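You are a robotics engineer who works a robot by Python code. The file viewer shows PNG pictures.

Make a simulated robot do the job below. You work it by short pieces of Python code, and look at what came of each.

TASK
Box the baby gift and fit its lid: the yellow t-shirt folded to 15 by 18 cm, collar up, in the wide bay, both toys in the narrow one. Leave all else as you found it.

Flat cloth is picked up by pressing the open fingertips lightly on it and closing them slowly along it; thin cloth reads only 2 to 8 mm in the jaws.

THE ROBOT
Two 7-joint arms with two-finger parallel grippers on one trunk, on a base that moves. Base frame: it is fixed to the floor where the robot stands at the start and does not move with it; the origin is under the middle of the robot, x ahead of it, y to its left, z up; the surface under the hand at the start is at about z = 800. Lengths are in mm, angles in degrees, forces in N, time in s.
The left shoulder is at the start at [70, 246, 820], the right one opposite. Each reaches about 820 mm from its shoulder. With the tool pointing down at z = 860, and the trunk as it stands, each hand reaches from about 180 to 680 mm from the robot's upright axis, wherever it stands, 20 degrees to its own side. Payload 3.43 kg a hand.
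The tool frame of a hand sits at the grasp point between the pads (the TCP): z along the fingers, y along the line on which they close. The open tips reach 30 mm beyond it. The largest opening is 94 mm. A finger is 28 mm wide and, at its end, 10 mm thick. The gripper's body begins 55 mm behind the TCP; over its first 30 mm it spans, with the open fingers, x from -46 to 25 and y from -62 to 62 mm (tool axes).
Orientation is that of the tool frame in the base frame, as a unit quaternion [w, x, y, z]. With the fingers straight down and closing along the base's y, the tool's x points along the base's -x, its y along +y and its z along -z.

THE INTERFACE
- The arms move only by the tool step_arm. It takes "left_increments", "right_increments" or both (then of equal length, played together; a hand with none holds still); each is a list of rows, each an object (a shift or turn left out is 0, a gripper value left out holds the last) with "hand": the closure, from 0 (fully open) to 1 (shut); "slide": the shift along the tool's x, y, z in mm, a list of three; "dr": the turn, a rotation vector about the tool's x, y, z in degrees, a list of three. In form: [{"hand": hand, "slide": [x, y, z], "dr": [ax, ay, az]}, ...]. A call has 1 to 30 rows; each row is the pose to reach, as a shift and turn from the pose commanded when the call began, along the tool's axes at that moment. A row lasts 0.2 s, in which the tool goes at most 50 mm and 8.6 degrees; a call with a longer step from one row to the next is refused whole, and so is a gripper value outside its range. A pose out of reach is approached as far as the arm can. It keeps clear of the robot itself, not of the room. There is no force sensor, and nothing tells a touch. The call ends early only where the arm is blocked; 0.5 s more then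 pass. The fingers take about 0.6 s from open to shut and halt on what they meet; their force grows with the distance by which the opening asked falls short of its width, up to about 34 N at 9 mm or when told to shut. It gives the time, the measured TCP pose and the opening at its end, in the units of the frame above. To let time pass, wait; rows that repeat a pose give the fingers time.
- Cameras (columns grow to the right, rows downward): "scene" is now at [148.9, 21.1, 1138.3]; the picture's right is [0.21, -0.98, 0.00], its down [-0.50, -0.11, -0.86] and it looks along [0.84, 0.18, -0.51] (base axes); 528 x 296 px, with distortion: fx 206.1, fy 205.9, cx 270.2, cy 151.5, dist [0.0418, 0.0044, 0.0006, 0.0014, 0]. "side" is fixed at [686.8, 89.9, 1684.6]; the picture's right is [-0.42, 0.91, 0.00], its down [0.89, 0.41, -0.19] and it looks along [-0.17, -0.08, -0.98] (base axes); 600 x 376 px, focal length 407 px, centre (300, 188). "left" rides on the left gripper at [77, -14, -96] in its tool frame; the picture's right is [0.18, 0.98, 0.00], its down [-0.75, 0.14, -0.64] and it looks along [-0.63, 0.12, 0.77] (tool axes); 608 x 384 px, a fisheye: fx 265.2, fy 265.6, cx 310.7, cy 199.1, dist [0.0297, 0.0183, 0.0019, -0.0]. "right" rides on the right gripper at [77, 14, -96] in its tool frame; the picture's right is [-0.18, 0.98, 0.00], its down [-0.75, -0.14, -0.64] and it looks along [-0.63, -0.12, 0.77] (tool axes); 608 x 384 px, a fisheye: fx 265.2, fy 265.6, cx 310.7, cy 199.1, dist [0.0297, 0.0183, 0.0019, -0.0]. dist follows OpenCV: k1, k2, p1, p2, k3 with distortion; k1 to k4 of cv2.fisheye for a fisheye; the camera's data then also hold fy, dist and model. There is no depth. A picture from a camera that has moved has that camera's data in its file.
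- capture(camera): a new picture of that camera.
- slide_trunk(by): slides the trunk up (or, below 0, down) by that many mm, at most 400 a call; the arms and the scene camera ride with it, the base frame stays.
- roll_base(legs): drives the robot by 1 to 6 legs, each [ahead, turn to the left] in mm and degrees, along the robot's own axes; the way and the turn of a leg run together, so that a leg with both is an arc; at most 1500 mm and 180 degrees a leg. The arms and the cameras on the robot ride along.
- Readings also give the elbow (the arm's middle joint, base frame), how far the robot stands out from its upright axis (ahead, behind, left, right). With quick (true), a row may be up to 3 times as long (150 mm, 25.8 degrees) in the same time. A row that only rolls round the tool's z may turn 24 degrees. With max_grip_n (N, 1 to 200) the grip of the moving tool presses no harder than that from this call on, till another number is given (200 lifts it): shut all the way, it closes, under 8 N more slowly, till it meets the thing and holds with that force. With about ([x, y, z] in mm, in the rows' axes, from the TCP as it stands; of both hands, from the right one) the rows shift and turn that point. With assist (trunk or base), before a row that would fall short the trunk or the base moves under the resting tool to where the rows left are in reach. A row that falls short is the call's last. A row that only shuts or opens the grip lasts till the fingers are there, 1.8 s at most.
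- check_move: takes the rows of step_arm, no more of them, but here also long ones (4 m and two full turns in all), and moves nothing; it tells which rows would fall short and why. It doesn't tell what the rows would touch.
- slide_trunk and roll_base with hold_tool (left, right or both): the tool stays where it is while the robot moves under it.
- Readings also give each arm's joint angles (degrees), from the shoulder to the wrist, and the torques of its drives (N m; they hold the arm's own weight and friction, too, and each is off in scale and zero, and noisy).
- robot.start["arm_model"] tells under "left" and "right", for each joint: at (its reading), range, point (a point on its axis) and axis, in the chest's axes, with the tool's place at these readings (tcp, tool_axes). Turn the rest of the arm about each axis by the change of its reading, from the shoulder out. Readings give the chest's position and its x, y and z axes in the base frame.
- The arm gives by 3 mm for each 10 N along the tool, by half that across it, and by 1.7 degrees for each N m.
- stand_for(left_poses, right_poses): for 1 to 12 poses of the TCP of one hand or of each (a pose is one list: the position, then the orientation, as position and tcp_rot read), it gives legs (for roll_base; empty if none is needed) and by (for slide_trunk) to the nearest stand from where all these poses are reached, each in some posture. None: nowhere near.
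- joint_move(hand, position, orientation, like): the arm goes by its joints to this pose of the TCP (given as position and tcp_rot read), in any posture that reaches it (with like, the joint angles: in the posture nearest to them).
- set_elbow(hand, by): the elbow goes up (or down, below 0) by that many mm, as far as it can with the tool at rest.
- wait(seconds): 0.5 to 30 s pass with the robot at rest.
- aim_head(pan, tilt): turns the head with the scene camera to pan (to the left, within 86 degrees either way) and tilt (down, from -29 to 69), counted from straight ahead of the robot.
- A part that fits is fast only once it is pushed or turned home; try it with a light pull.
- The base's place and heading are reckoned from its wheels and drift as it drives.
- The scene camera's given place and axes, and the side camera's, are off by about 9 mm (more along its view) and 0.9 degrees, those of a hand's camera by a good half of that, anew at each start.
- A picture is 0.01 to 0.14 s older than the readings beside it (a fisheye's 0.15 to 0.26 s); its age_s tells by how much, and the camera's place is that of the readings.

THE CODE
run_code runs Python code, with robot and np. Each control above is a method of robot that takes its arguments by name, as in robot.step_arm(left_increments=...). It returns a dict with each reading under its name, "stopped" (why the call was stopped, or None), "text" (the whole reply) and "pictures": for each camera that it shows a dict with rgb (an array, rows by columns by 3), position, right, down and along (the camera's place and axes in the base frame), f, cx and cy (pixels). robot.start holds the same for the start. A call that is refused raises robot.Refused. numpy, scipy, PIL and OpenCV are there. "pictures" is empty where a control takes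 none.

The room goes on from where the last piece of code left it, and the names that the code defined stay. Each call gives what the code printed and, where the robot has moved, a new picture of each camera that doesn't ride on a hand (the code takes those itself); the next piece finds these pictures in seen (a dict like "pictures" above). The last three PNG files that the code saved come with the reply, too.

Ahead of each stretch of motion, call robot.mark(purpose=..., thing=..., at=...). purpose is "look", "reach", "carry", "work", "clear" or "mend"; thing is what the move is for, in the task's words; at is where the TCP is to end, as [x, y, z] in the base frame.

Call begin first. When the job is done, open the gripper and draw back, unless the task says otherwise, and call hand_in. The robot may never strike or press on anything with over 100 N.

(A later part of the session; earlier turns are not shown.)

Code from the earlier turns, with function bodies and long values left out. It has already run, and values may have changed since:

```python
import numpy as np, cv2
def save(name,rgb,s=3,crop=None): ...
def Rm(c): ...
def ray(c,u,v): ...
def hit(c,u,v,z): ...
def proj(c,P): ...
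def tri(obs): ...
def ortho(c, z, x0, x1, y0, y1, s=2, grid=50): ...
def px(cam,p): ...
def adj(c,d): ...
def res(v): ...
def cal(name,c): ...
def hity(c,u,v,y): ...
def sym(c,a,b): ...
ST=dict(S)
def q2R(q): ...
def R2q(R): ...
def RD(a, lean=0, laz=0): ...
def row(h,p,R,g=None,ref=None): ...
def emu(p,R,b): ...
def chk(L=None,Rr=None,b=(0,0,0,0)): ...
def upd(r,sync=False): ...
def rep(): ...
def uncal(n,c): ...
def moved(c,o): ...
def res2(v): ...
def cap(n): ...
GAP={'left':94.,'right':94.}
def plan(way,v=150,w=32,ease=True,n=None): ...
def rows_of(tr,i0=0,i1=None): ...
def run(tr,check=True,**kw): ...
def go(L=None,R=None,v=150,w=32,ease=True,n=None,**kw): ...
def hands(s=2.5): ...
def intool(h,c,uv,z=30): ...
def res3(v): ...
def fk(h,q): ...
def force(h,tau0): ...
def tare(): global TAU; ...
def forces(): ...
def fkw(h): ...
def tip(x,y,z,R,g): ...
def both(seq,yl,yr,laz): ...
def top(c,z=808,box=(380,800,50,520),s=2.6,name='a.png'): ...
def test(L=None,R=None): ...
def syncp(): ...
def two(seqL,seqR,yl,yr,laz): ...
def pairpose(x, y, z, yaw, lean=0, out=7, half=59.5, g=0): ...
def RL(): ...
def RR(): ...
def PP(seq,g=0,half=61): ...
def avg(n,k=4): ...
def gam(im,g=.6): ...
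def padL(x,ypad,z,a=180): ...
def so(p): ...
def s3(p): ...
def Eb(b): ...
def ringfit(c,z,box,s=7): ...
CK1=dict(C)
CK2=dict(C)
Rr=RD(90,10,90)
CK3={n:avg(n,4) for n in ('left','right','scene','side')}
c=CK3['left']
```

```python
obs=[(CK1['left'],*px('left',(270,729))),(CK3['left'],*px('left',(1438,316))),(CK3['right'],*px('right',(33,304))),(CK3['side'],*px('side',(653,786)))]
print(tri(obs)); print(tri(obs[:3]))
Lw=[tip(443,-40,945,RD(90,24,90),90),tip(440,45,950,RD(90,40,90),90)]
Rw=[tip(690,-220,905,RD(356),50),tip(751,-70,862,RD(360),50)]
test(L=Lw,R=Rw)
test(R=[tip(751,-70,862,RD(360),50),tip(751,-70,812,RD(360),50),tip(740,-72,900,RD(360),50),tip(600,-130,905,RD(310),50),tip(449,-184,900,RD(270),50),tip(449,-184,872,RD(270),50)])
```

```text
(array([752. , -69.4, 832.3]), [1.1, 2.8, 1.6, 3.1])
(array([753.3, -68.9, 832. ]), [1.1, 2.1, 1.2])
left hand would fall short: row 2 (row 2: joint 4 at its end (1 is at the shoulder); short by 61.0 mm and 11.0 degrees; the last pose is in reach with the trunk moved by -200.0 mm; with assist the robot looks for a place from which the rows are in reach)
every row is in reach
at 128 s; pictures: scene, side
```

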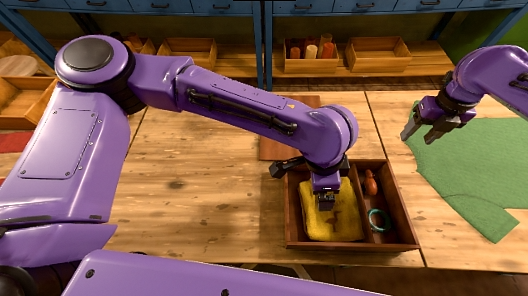

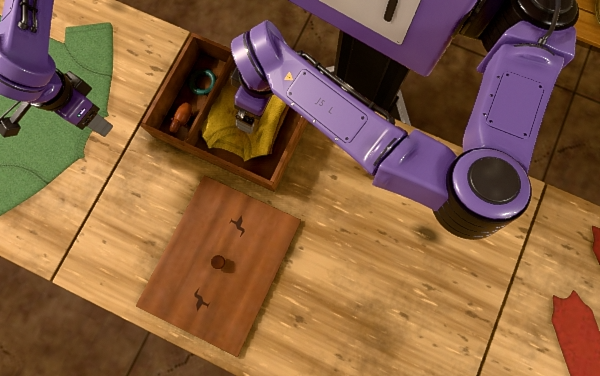

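```python
def camat(h,p,Rr):
    c0=CK3[h]; p0=np.array(ST[h+'_position']); R0=q2R(ST[h+'_tcp_rot'])
    D=Rr@R0.T; c=dict(c0)
    c['position']=p+D@(np.array(c0['position'])-p0)
    for k in('right','down','along'): c[k]=D@np.array(c0[k])
    return c
print(CK3['left'].keys())
for (x,y,z,a,l) in [(500,50,930,80,35),(520,60,930,75,35),(540,60,935,70,35),(560,70,935,65,35),(520,40,935,75,30),(580,70,940,60,35)]:
    w=tip(x,y,z,RD(a,l,a),90)
    print((x,y,z,a,l)); test(L=[w])
    c=camat('left',w[0],w[1]); print(np.round(c['position']),[np.round(np.array(proj(c,np.array(P,float))).ravel()*2.5) for P in[(333,-31,872),(567,-31,872),(567,-337,872),(333,-337,872)]])
```

```text
dict_keys(['position', 'right', 'down', 'along', 'f', 'cx', 'cy', 'fy', 'dist', 'model', 'age_s', 'rgb'])
(500, 50, 930, 80, 35)
every row is in reach
[508. 183. 988.] [array([400., 330.]), array([980., 366.]), array([877., 540.]), array([595., 513.])]
(520, 60, 930, 75, 35)
every row is in reach
[539. 192. 988.] [array([408., 358.]), array([945., 369.]), array([894., 543.]), array([619., 522.])]
(540, 60, 935, 70, 35)
every row is in reach
[571. 190. 993.] [array([413., 365.]), array([913., 352.]), array([913., 537.]), array([643., 522.])]
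(560, 70, 935, 65, 35)
every row is in reach
[602. 196. 993.] [array([434., 390.]), array([885., 362.]), array([931., 540.]), array([671., 531.])]
(520, 40, 935, 75, 30)
every row is in reach
[ 538.  166. 1005.] [array([383., 353.]), array([946., 350.]), array([892., 571.]), array([606., 553.])]
(580, 70, 940, 60, 35)
every row is in reach
[633. 192. 998.] [array([449., 399.]), array([857., 353.]), array([951., 535.]), array([696., 532.])]
at 128 s; pictures: scene, side
```

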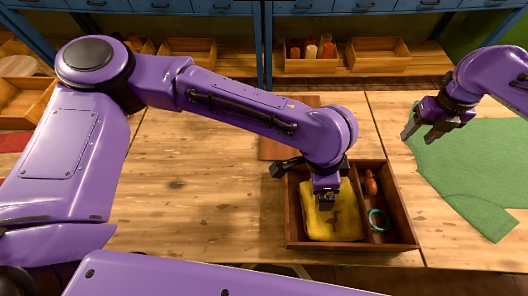

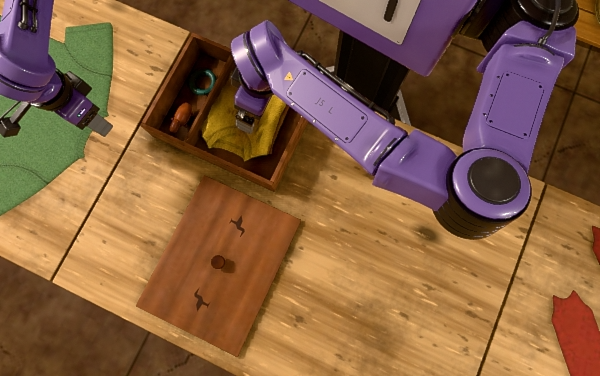

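```python
robot.mark(purpose='reach',thing='lid',at=[752,-70,892])
Lw=[tip(480,-10,940,RD(83,22,83),94),tip(520,75,938,RD(75,35,75),94)]
Rw=[tip(690,-225,905,RD(356),50),tip(752,-70,862,RD(360),50)]
go(L=Lw,R=Rw,v=190)
C=hands()
```

```text
t 130.4 stopped None base [136.5, 11.9, -7.7] chest [134.7, 9.2, 1142.1]
left [526.8  90.3 962.6] err [ 2.3 -1.3  0. ] [-0.1 -0.1  0.4] gap 92.7 
   q [81.6, 71.0, 94.4, 129.5, -50.1, -73.4, -24.2] tau [9.91, 0.61, 7.53, 0.43, 0.16, 0.49, 0.11]
right [751.3 -74.7 892.5] err [-0.7 -4.7  0.5] [0.1 0.2 0.1] gap 50.1 
   q [82.3, -2.8, 93.8, 39.1, -64.8, -105.0, -112.7] tau [15.93, -0.23, 6.11, 1.74, -0.08, 0.02, -0.05]
at 130 s; pictures: scene, side, l.png, r.png
```

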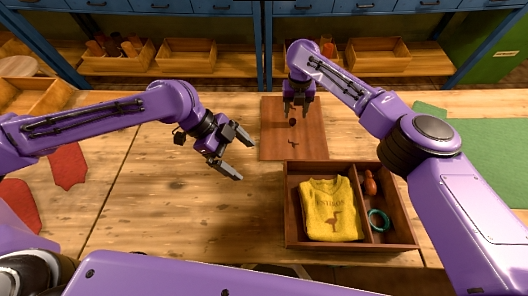

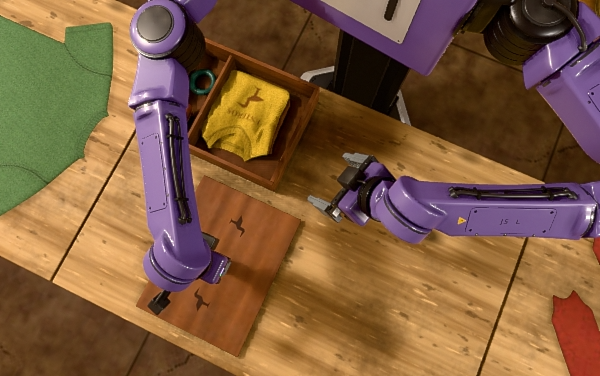

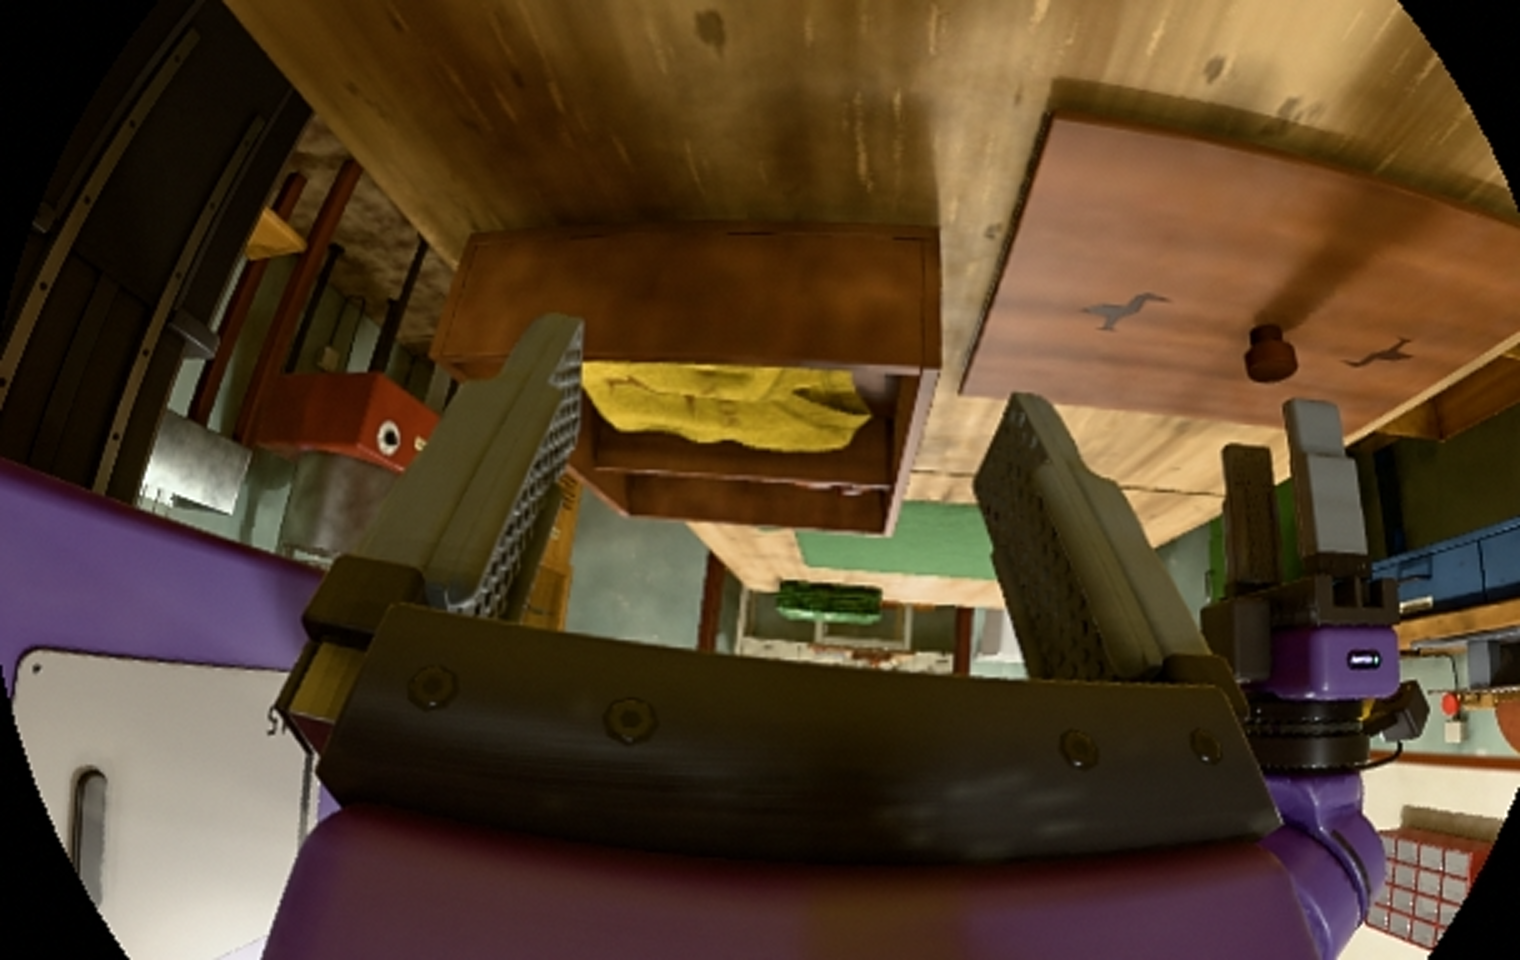

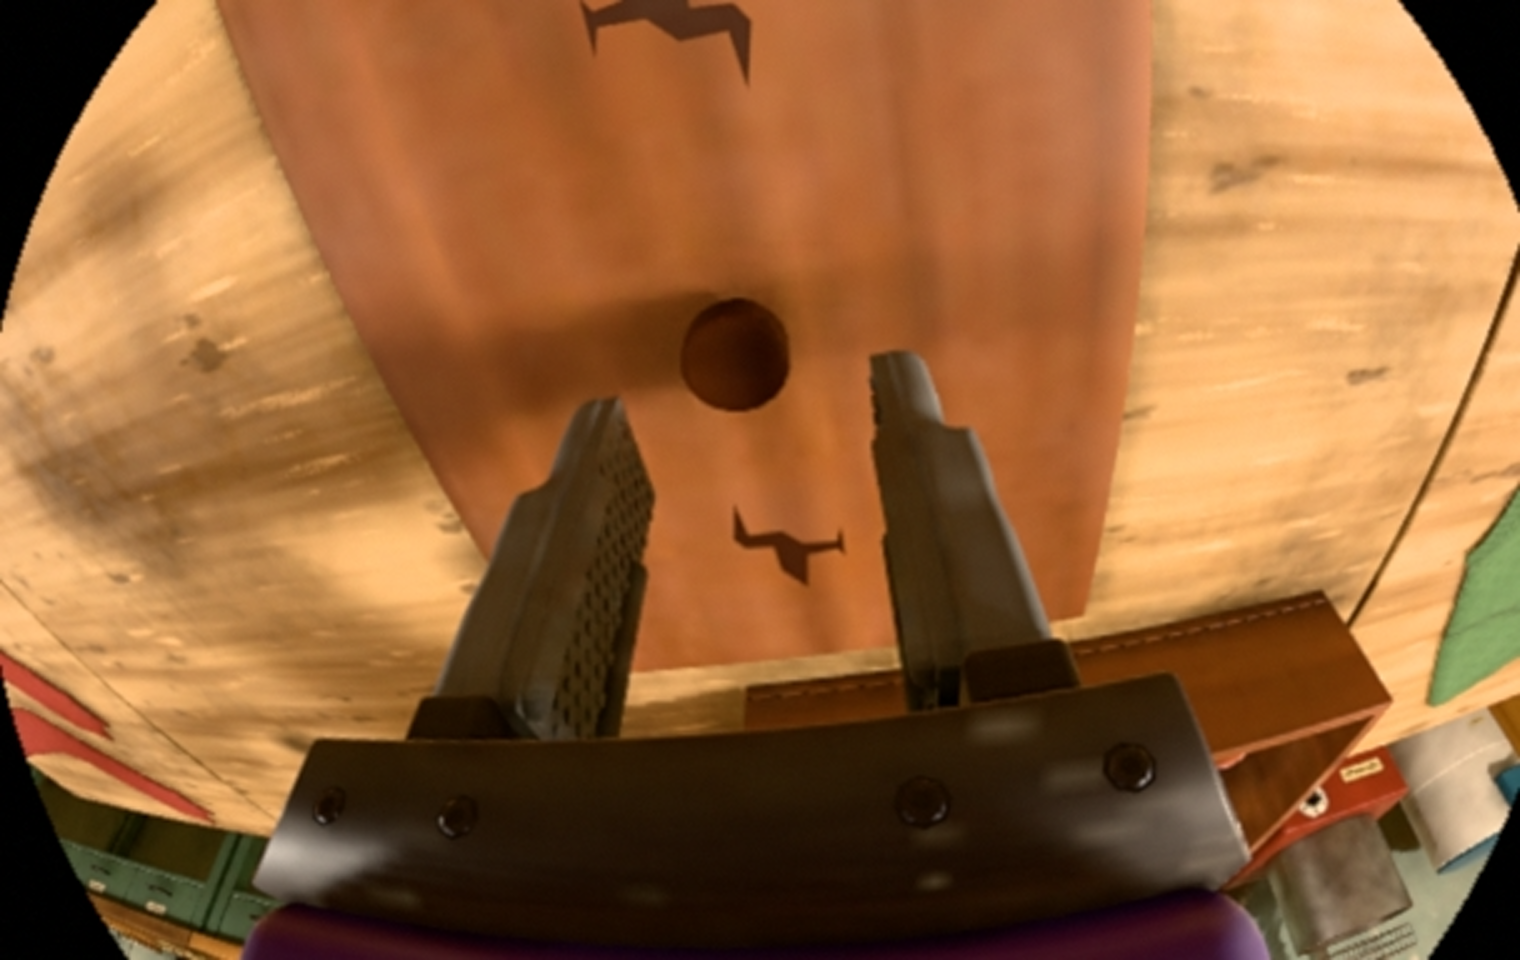

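```python
CK4={n:avg(n,4) for n in ('left','right','scene','side')}
cl,cr=CK4['left'],CK4['right']
print('knob top',tri([(cl,*px('left',(1272,369))),(cr,*px('right',(737,365)))]))
print('beak near',tri([(cl,*px('left',(1170,300))),(cr,*px('right',(735,506))),(CK3['left'],*px('left',(1356,221)))]))
print('tail near',tri([(cl,*px('left',(1082,310))),(cr,*px('right',(808,585))),(CK3['left'],*px('left',(1270,222)))]))
print('beak far',tri([(cl,*px('left',(1341,364))),(cr,*px('right',(749,87)))]))
print('corner near right',tri([(cl,*px('left',(960,394))),(cr,*px('right',(1085,616)))]))
top(cr,831,(715,790,-110,-30),10,'a.png')
top(cr,811,(580,880,-210,70),3.5,'b.png')
save('d.png',gam(cl['rgb']),10,(480,110,540,170))
```

```text
knob top (array([752.9, -69.4, 832.3]), [0.4, 0.4])
beak near (array([688.9, -53.6, 811.2]), [1.5, 0.3, 1.6])
tail near (array([646.6, -71.9, 811.2]), [0.7, 0.5, 0.5])
beak far (array([816.8, -84.4, 812.8]), [0.6, 0.6])
corner near right (array([ 600.3, -186.7,  809.2]), [0.8, 0.8])
at 130 s; pictures: a.png, b.png, d.png
```

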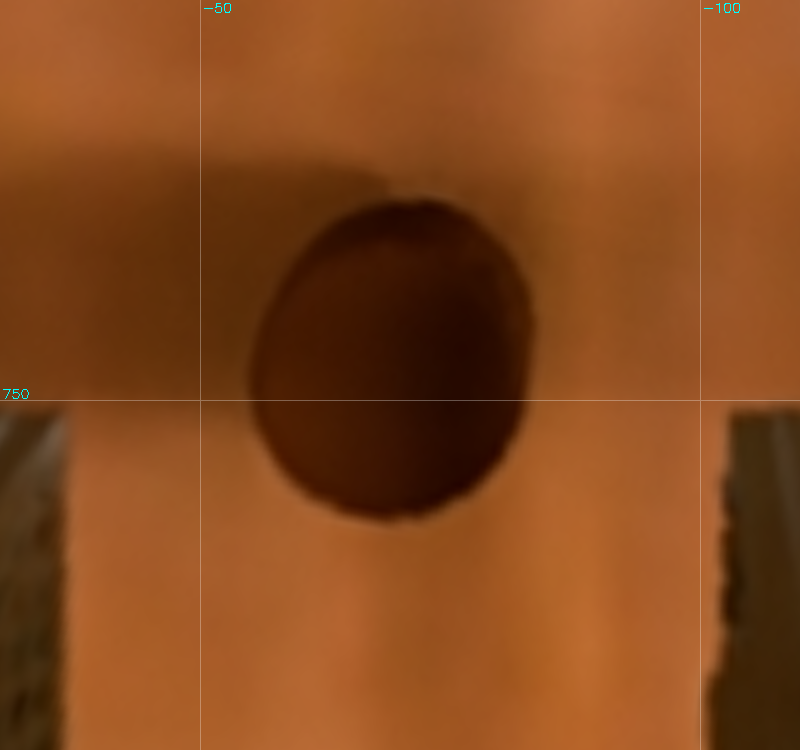

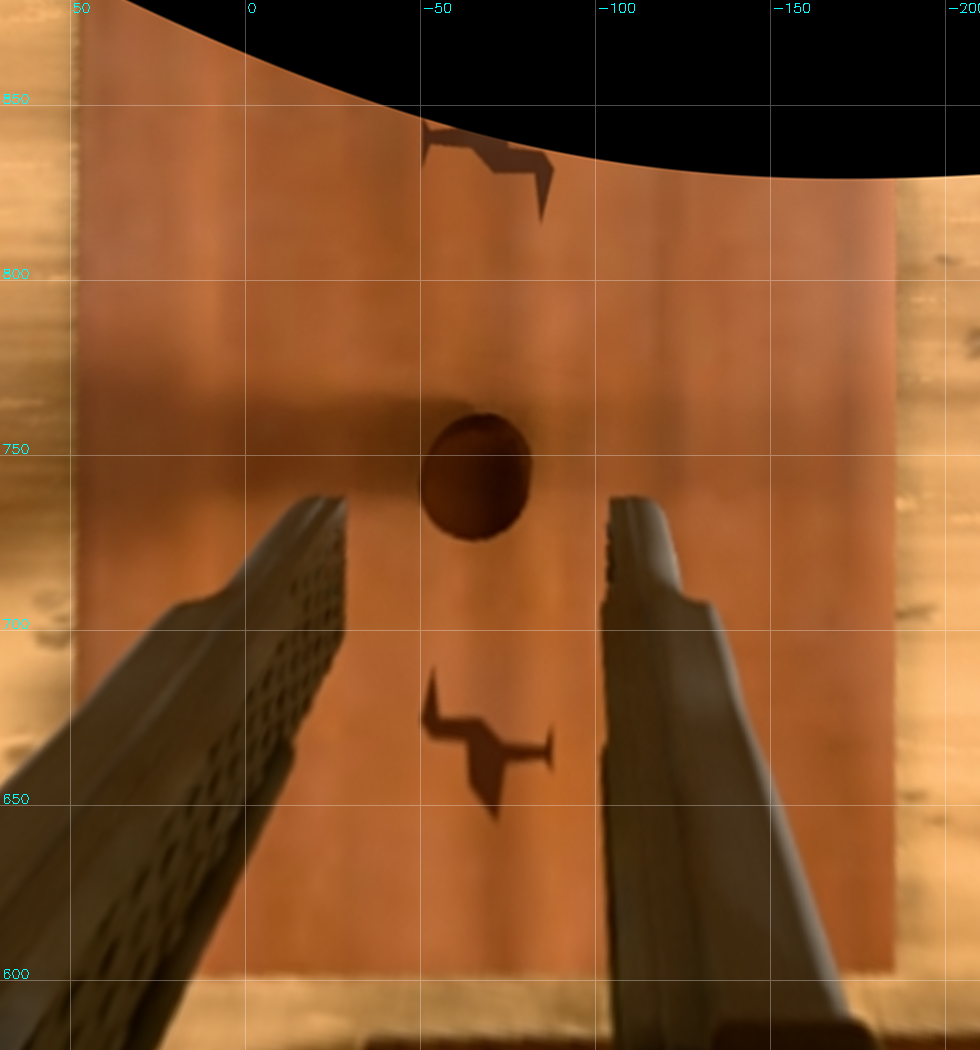

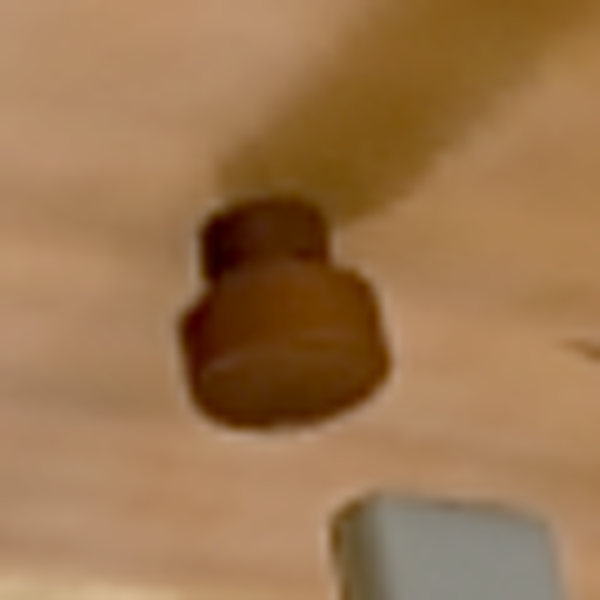

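```python
tare()
robot.mark(purpose='reach',thing='lid',at=[752.5,-69,843])
go(R=[tip(753,-65.5,835,RD(360),46),tip(753,-65.5,813,RD(360),44)],v=90)
forces()
C=hands()
```

```text
t 131.9 stopped None base [136.5, 11.9, -7.7] chest [134.8, 9.6, 1142.1]
left [526.8  90.6 962.5] err [ 2.3 -1.  -0.1] [ 0.1 -0.1  0.4] gap 92.7 
   q [81.6, 71.0, 94.4, 129.5, -50.1, -73.5, -24.1] tau [10.49, 1.17, 7.66, 0.4, 0.25, 0.49, 0.06]
right [752.5 -67.2 842.5] err [-0.5 -1.7 -0.5] [0.  0.  0.1] gap 43.6 
   q [78.7, -7.2, 90.6, 31.3, -67.8, -97.8, -118.7] tau [16.44, -0.75, 4.46, 1.6, -0.05, 0.04, 0.07]
F {'left': (array([ 0.3, -1.3, -1.7]), -0.8), 'right': (array([-0.1, -0.1, -0. ]), -0.0)}
at 132 s; pictures: scene, side, l.png, r.png
```

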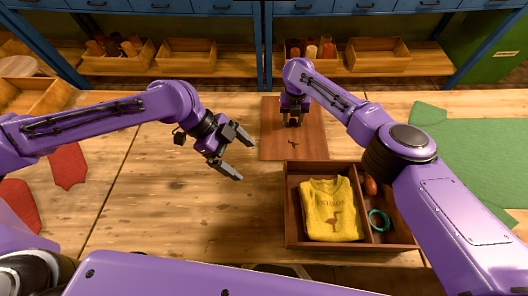

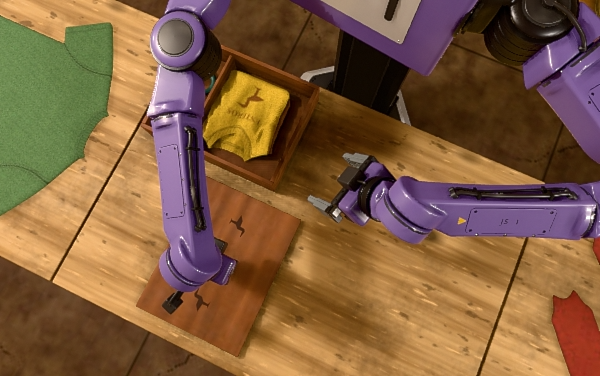

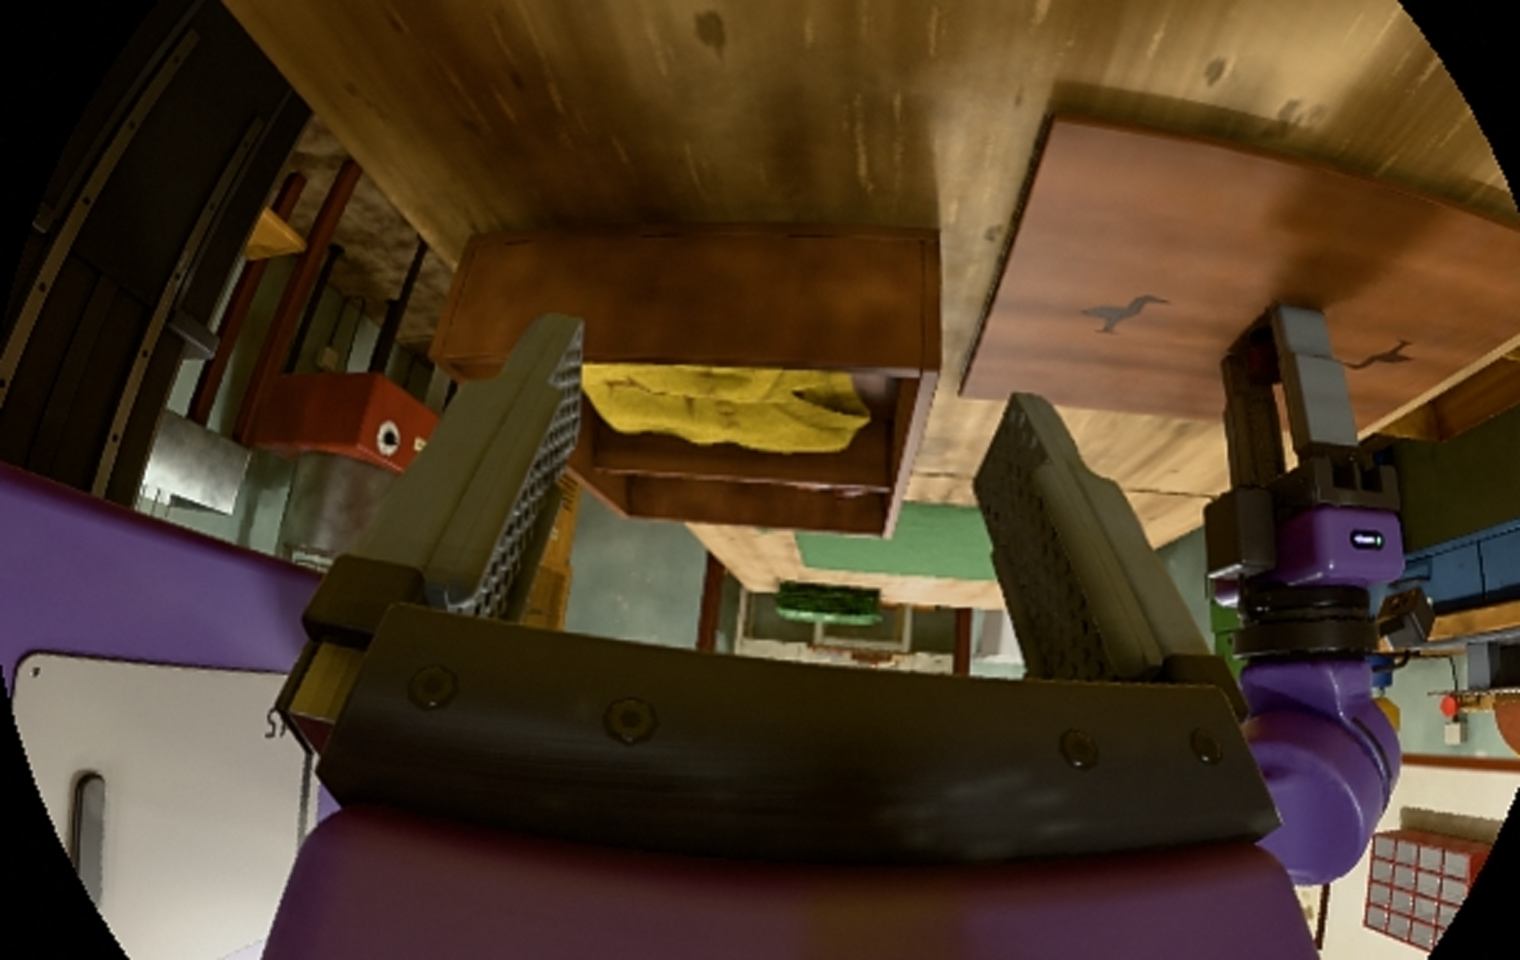

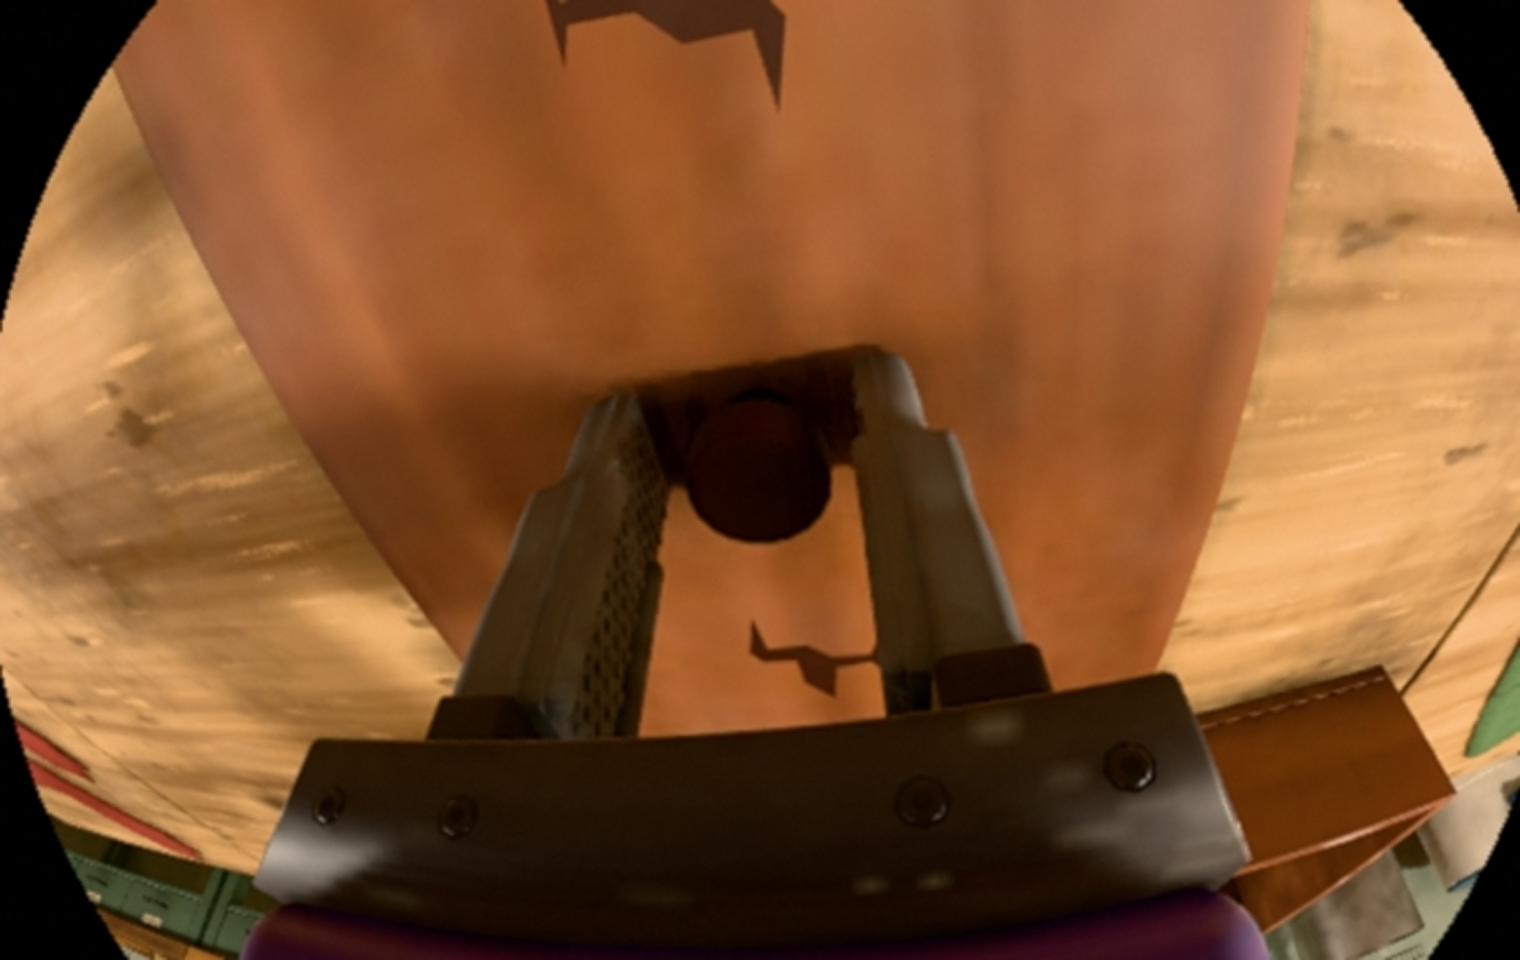

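```python
CK5=dict(C)
r=upd(robot.step_arm(right_increments=[{'hand':1-30/94},{'hand':1.0}],max_grip_n=200)); GAP['right']=0
rep(); forces()
CK6={n:avg(n,4) for n in ('left','right')}
P6=(np.array(ST['right_position']),q2R(ST['right_tcp_rot']))
save('r.png',CK6['right']['rgb'],2.5)
top(CK6['right'],811,(580,880,-210,70),3.5,'b.png')
```

```text
t 132.9 stopped None base [136.5, 11.9, -7.7] chest [134.6, 9.6, 1142.1]
left [526.7  90.5 962.5] err [ 2.2 -1.1 -0.1] [ 0.1 -0.1  0.4] gap 92.7 
   q [81.6, 71.0, 94.4, 129.5, -50.1, -73.5, -24.1] tau [10.62, 0.5, 7.87, 0.43, 0.21, 0.49, 0.0]
right [753.2 -67.4 843.4] err [ 0.2 -1.9  0.4] [-0.1  0.   0.1] gap 27.0 
   q [78.8, -7.4, 90.6, 31.1, -67.7, -97.9, -118.8] tau [16.34, -1.16, 4.94, 1.73, 0.05, 0.11, 0.06]
F {'left': (array([ 0.1, -0.7, -1.5]), -1.0), 'right': (array([ 0.1, -0.7, -0.1]), -0.2)}
at 133 s; pictures: scene, side, r.png, b.png
```

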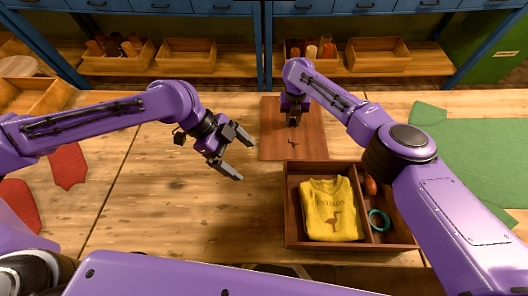

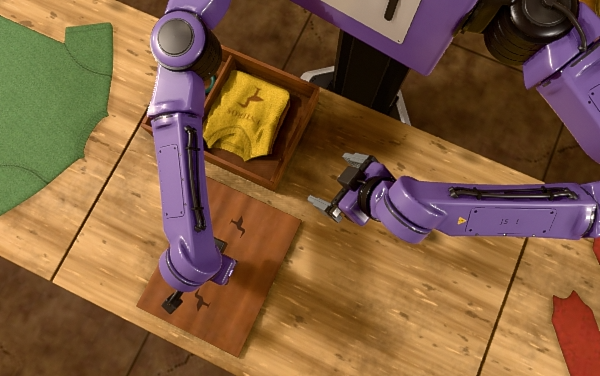

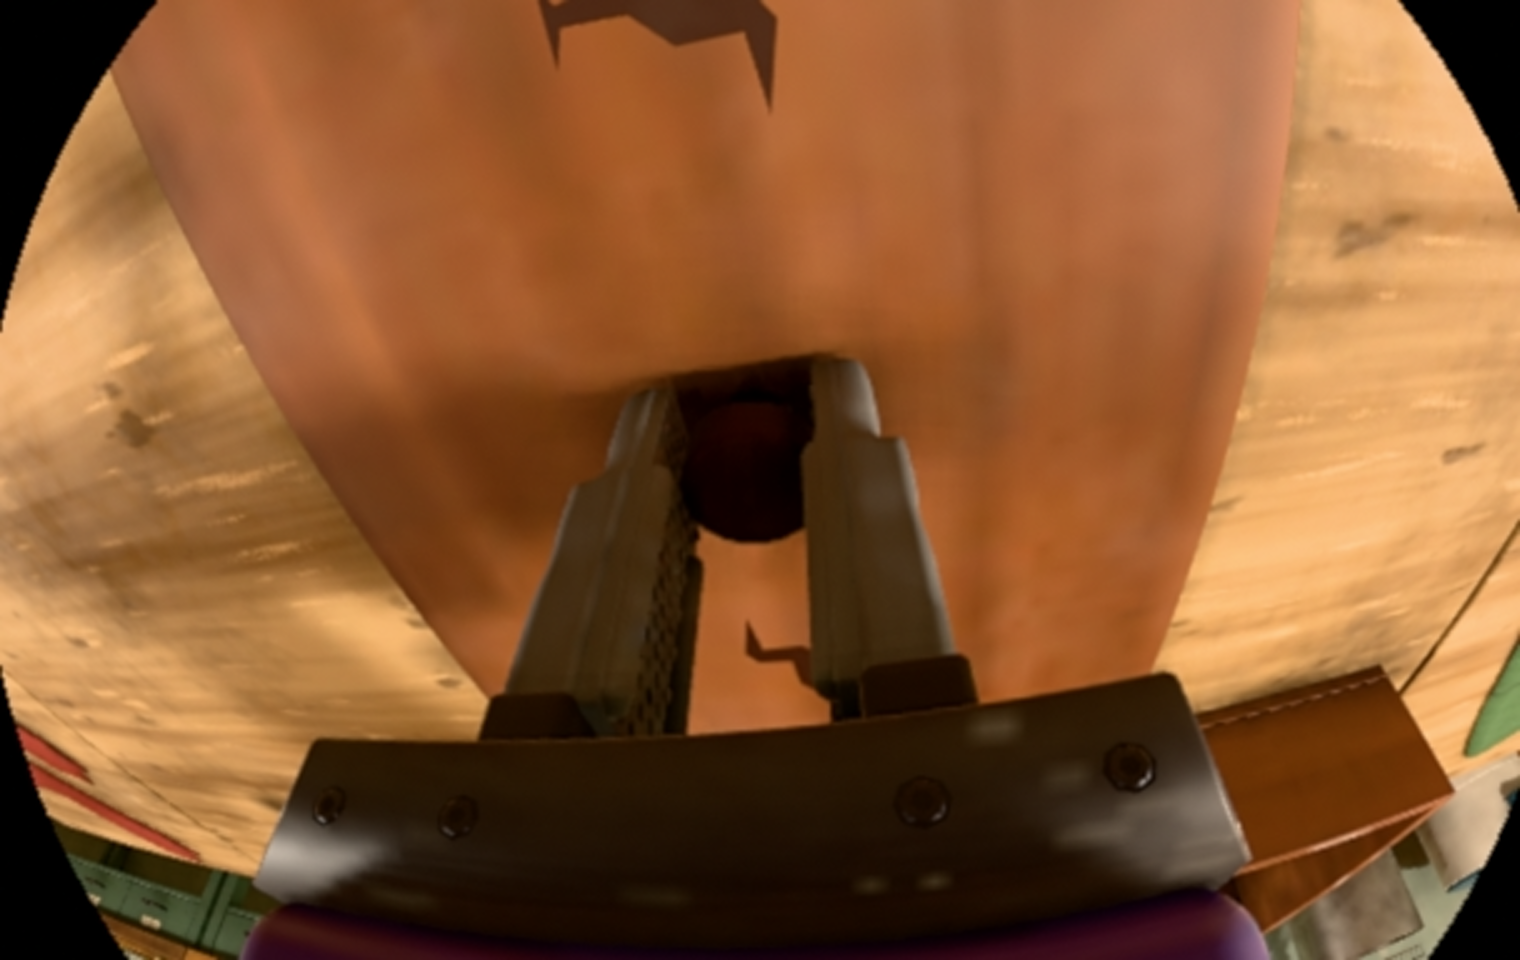

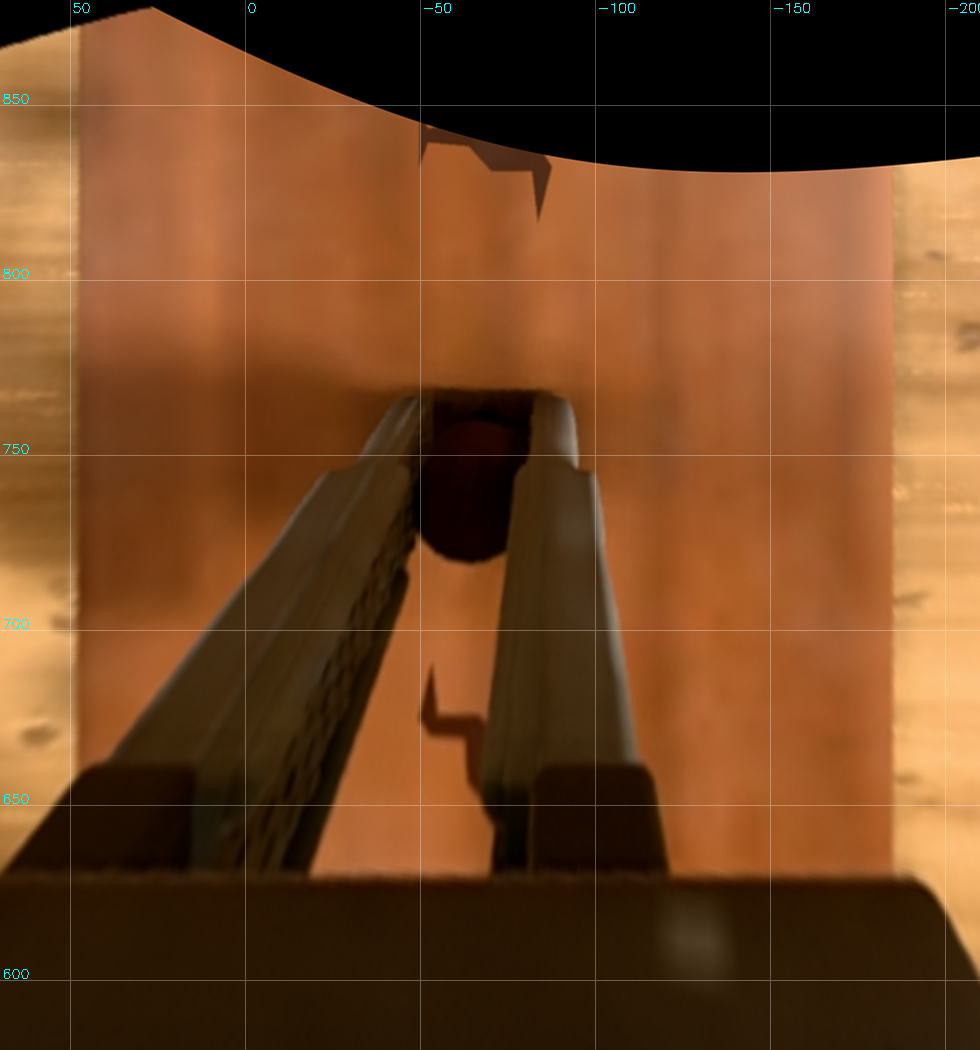

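```python
tare()
robot.mark(purpose='carry',thing='lid',at=[450,-184,920])
go(R=[tip(753,-65.5,840,RD(360),0),tip(745,-69,908,RD(359),0)],v=100)
forces()
C=hands()
```

```text
t 134.7 stopped None base [136.5, 11.9, -7.7] chest [134.1, 9.3, 1140.4]
left [527.2  90.5 962.3] err [ 2.7 -1.1 -0.3] [ 0.1 -0.1  0.4] gap 92.7 
   q [82.0, 71.0, 94.6, 129.6, -49.7, -73.9, -23.8] tau [10.43, 0.67, 8.13, 0.62, 0.24, 0.44, 0.1]
right [747.  -70.2 937.8] err [ 2.  -1.2 -0.2] [0.  0.  0.1] gap 27.0 
   q [87.4, -0.1, 93.1, 45.3, -58.5, -110.0, -105.9] tau [18.23, 0.04, 7.55, 1.24, 0.05, -0.2, 0.06]
F {'left': (array([ 0.4, -0.5, -0.4]), 0.0), 'right': (array([ 1.6,  1.6, -5.3]), -4.6)}
at 135 s; pictures: scene, side, l.png, r.png
```

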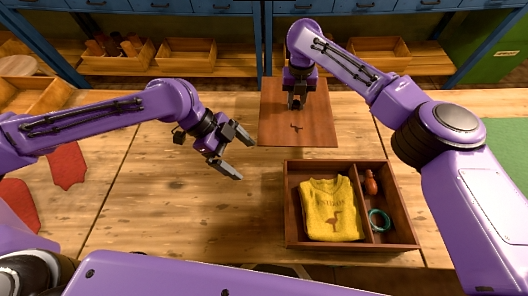

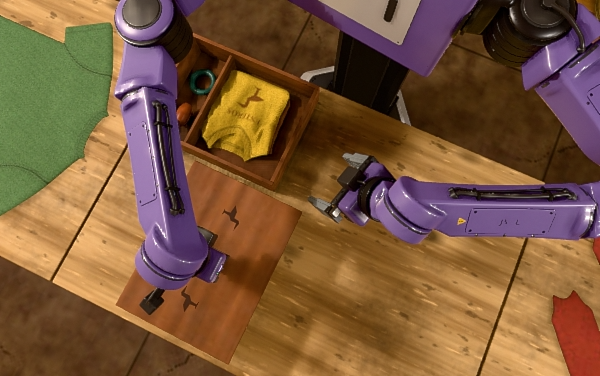

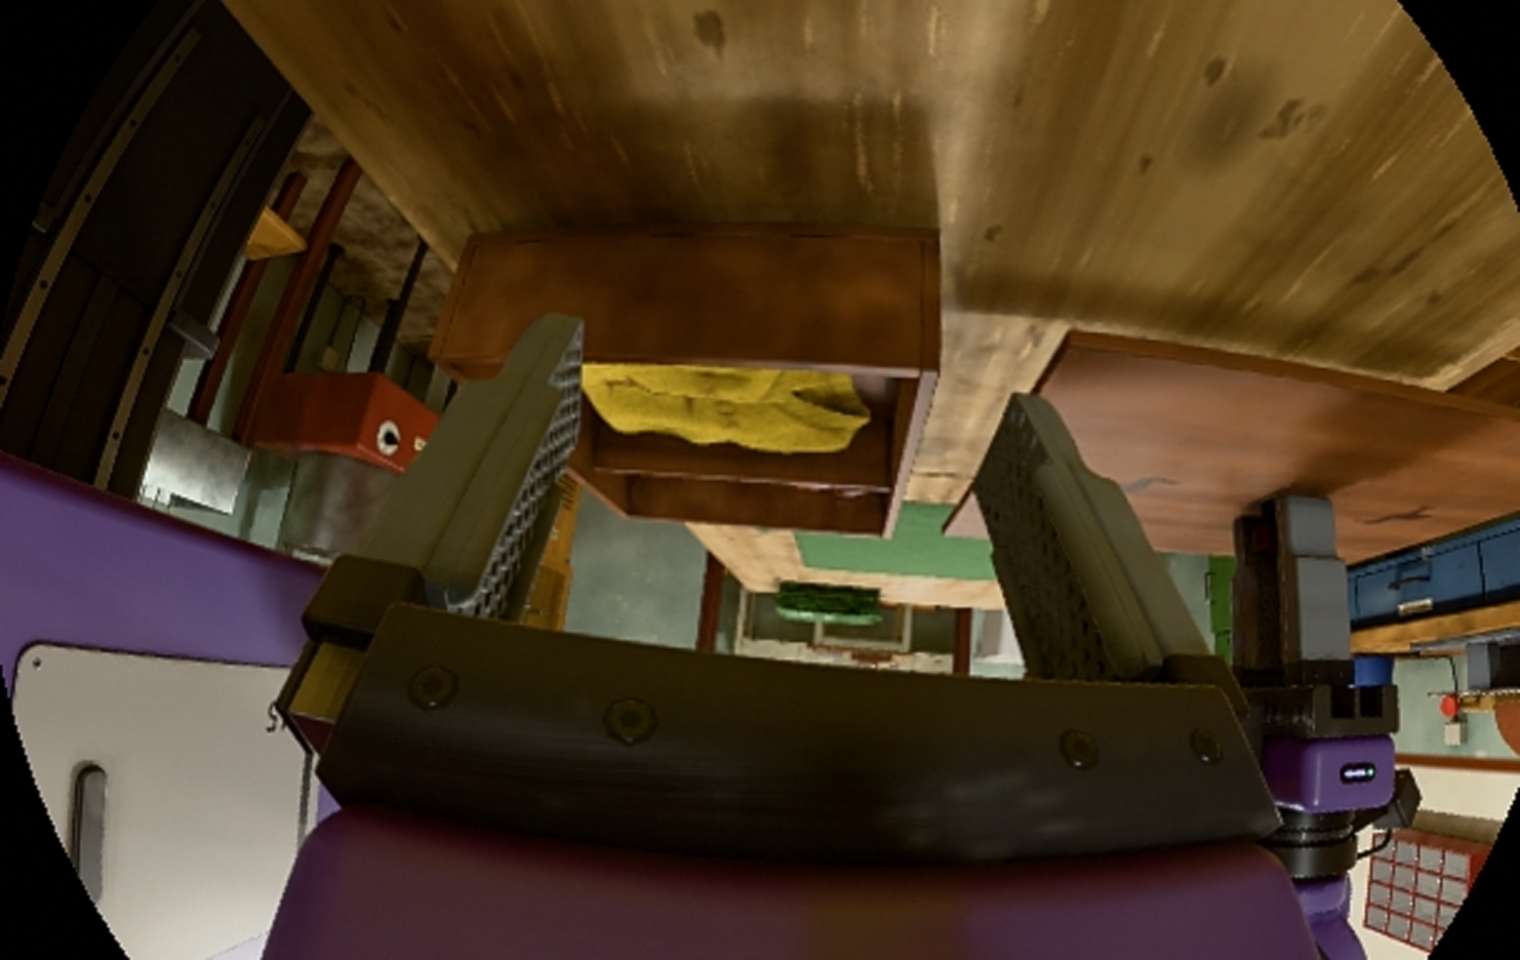

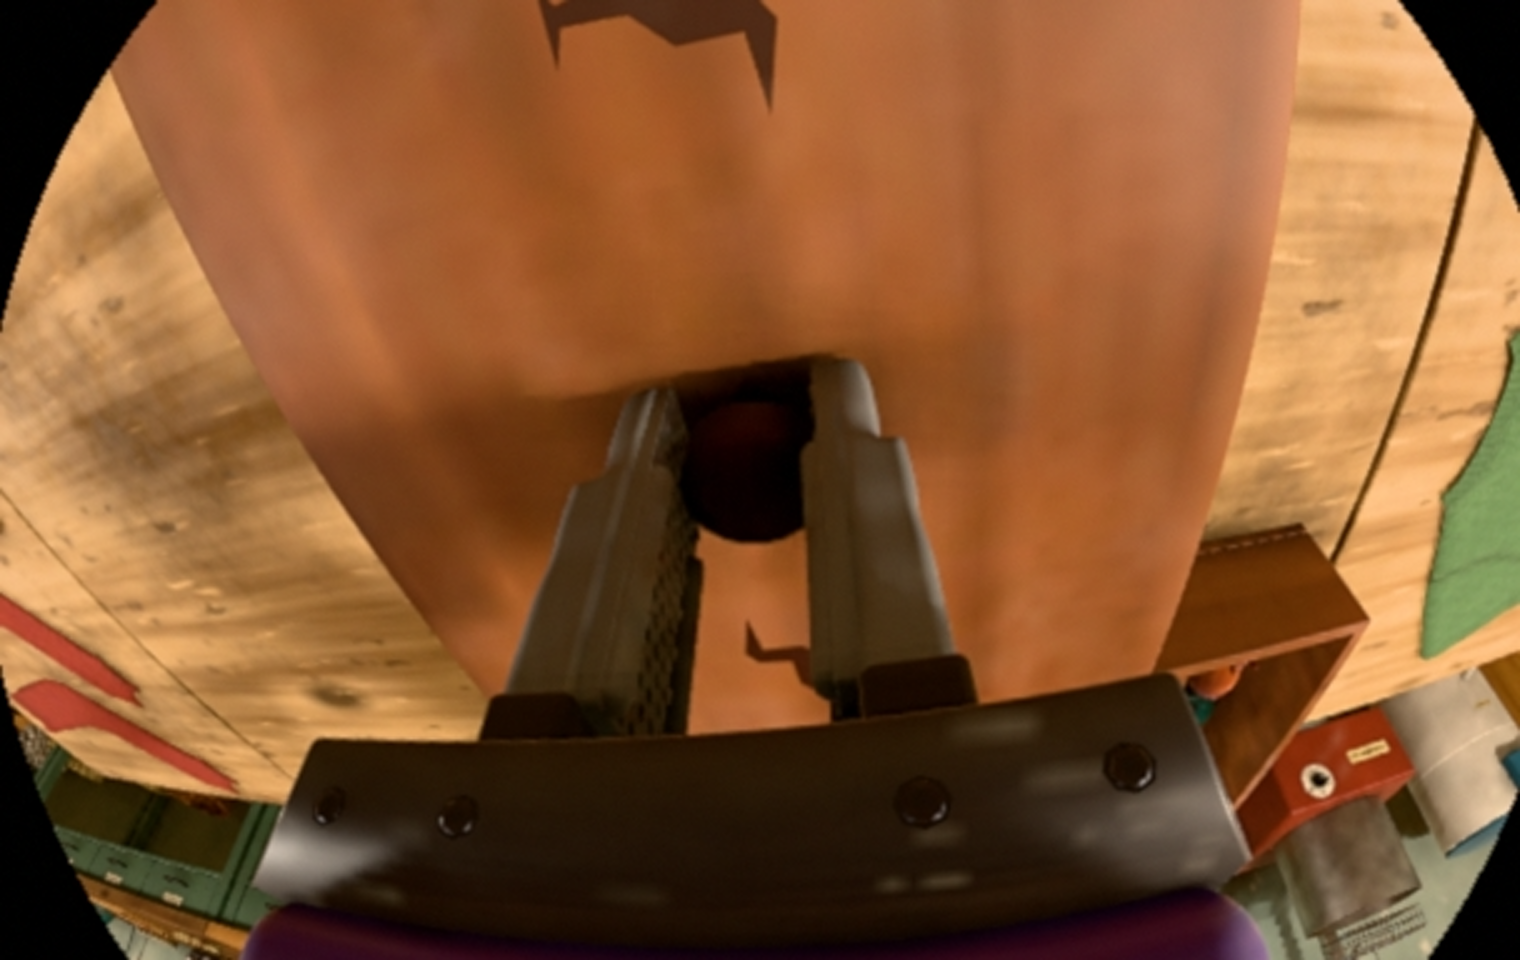

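```python
CK7={n:avg(n,6) for n in ('left','right','scene','side')}
cl=CK7['left']
save('a.png',gam(cl['rgb']),6,(150,70,400,230))
top(cl,872,(310,590,-350,-10),3.5,'b.png')
top(CK7['scene'],872,(310,590,-350,-10),3.5,'d.png')
print(tri([(cl,*px('left',(891,537))),(CK7['right'],*px('right',(1368,622))),(CK2['left'],*px('left',(1190,559)))]))
print(tri([(cl,*px('left',(940,371))),(CK3['left'],*px('left',(1267,119))),(CK3['right'],*px('right',(191,636)))]))
```

```text
(array([ 567.7, -337.1,  872. ]), [0.8, 1.4, 1.0])
(array([568. , -30.4, 873.4]), [0.8, 1.1, 1.7])
at 135 s; pictures: a.png, b.png, d.png
```

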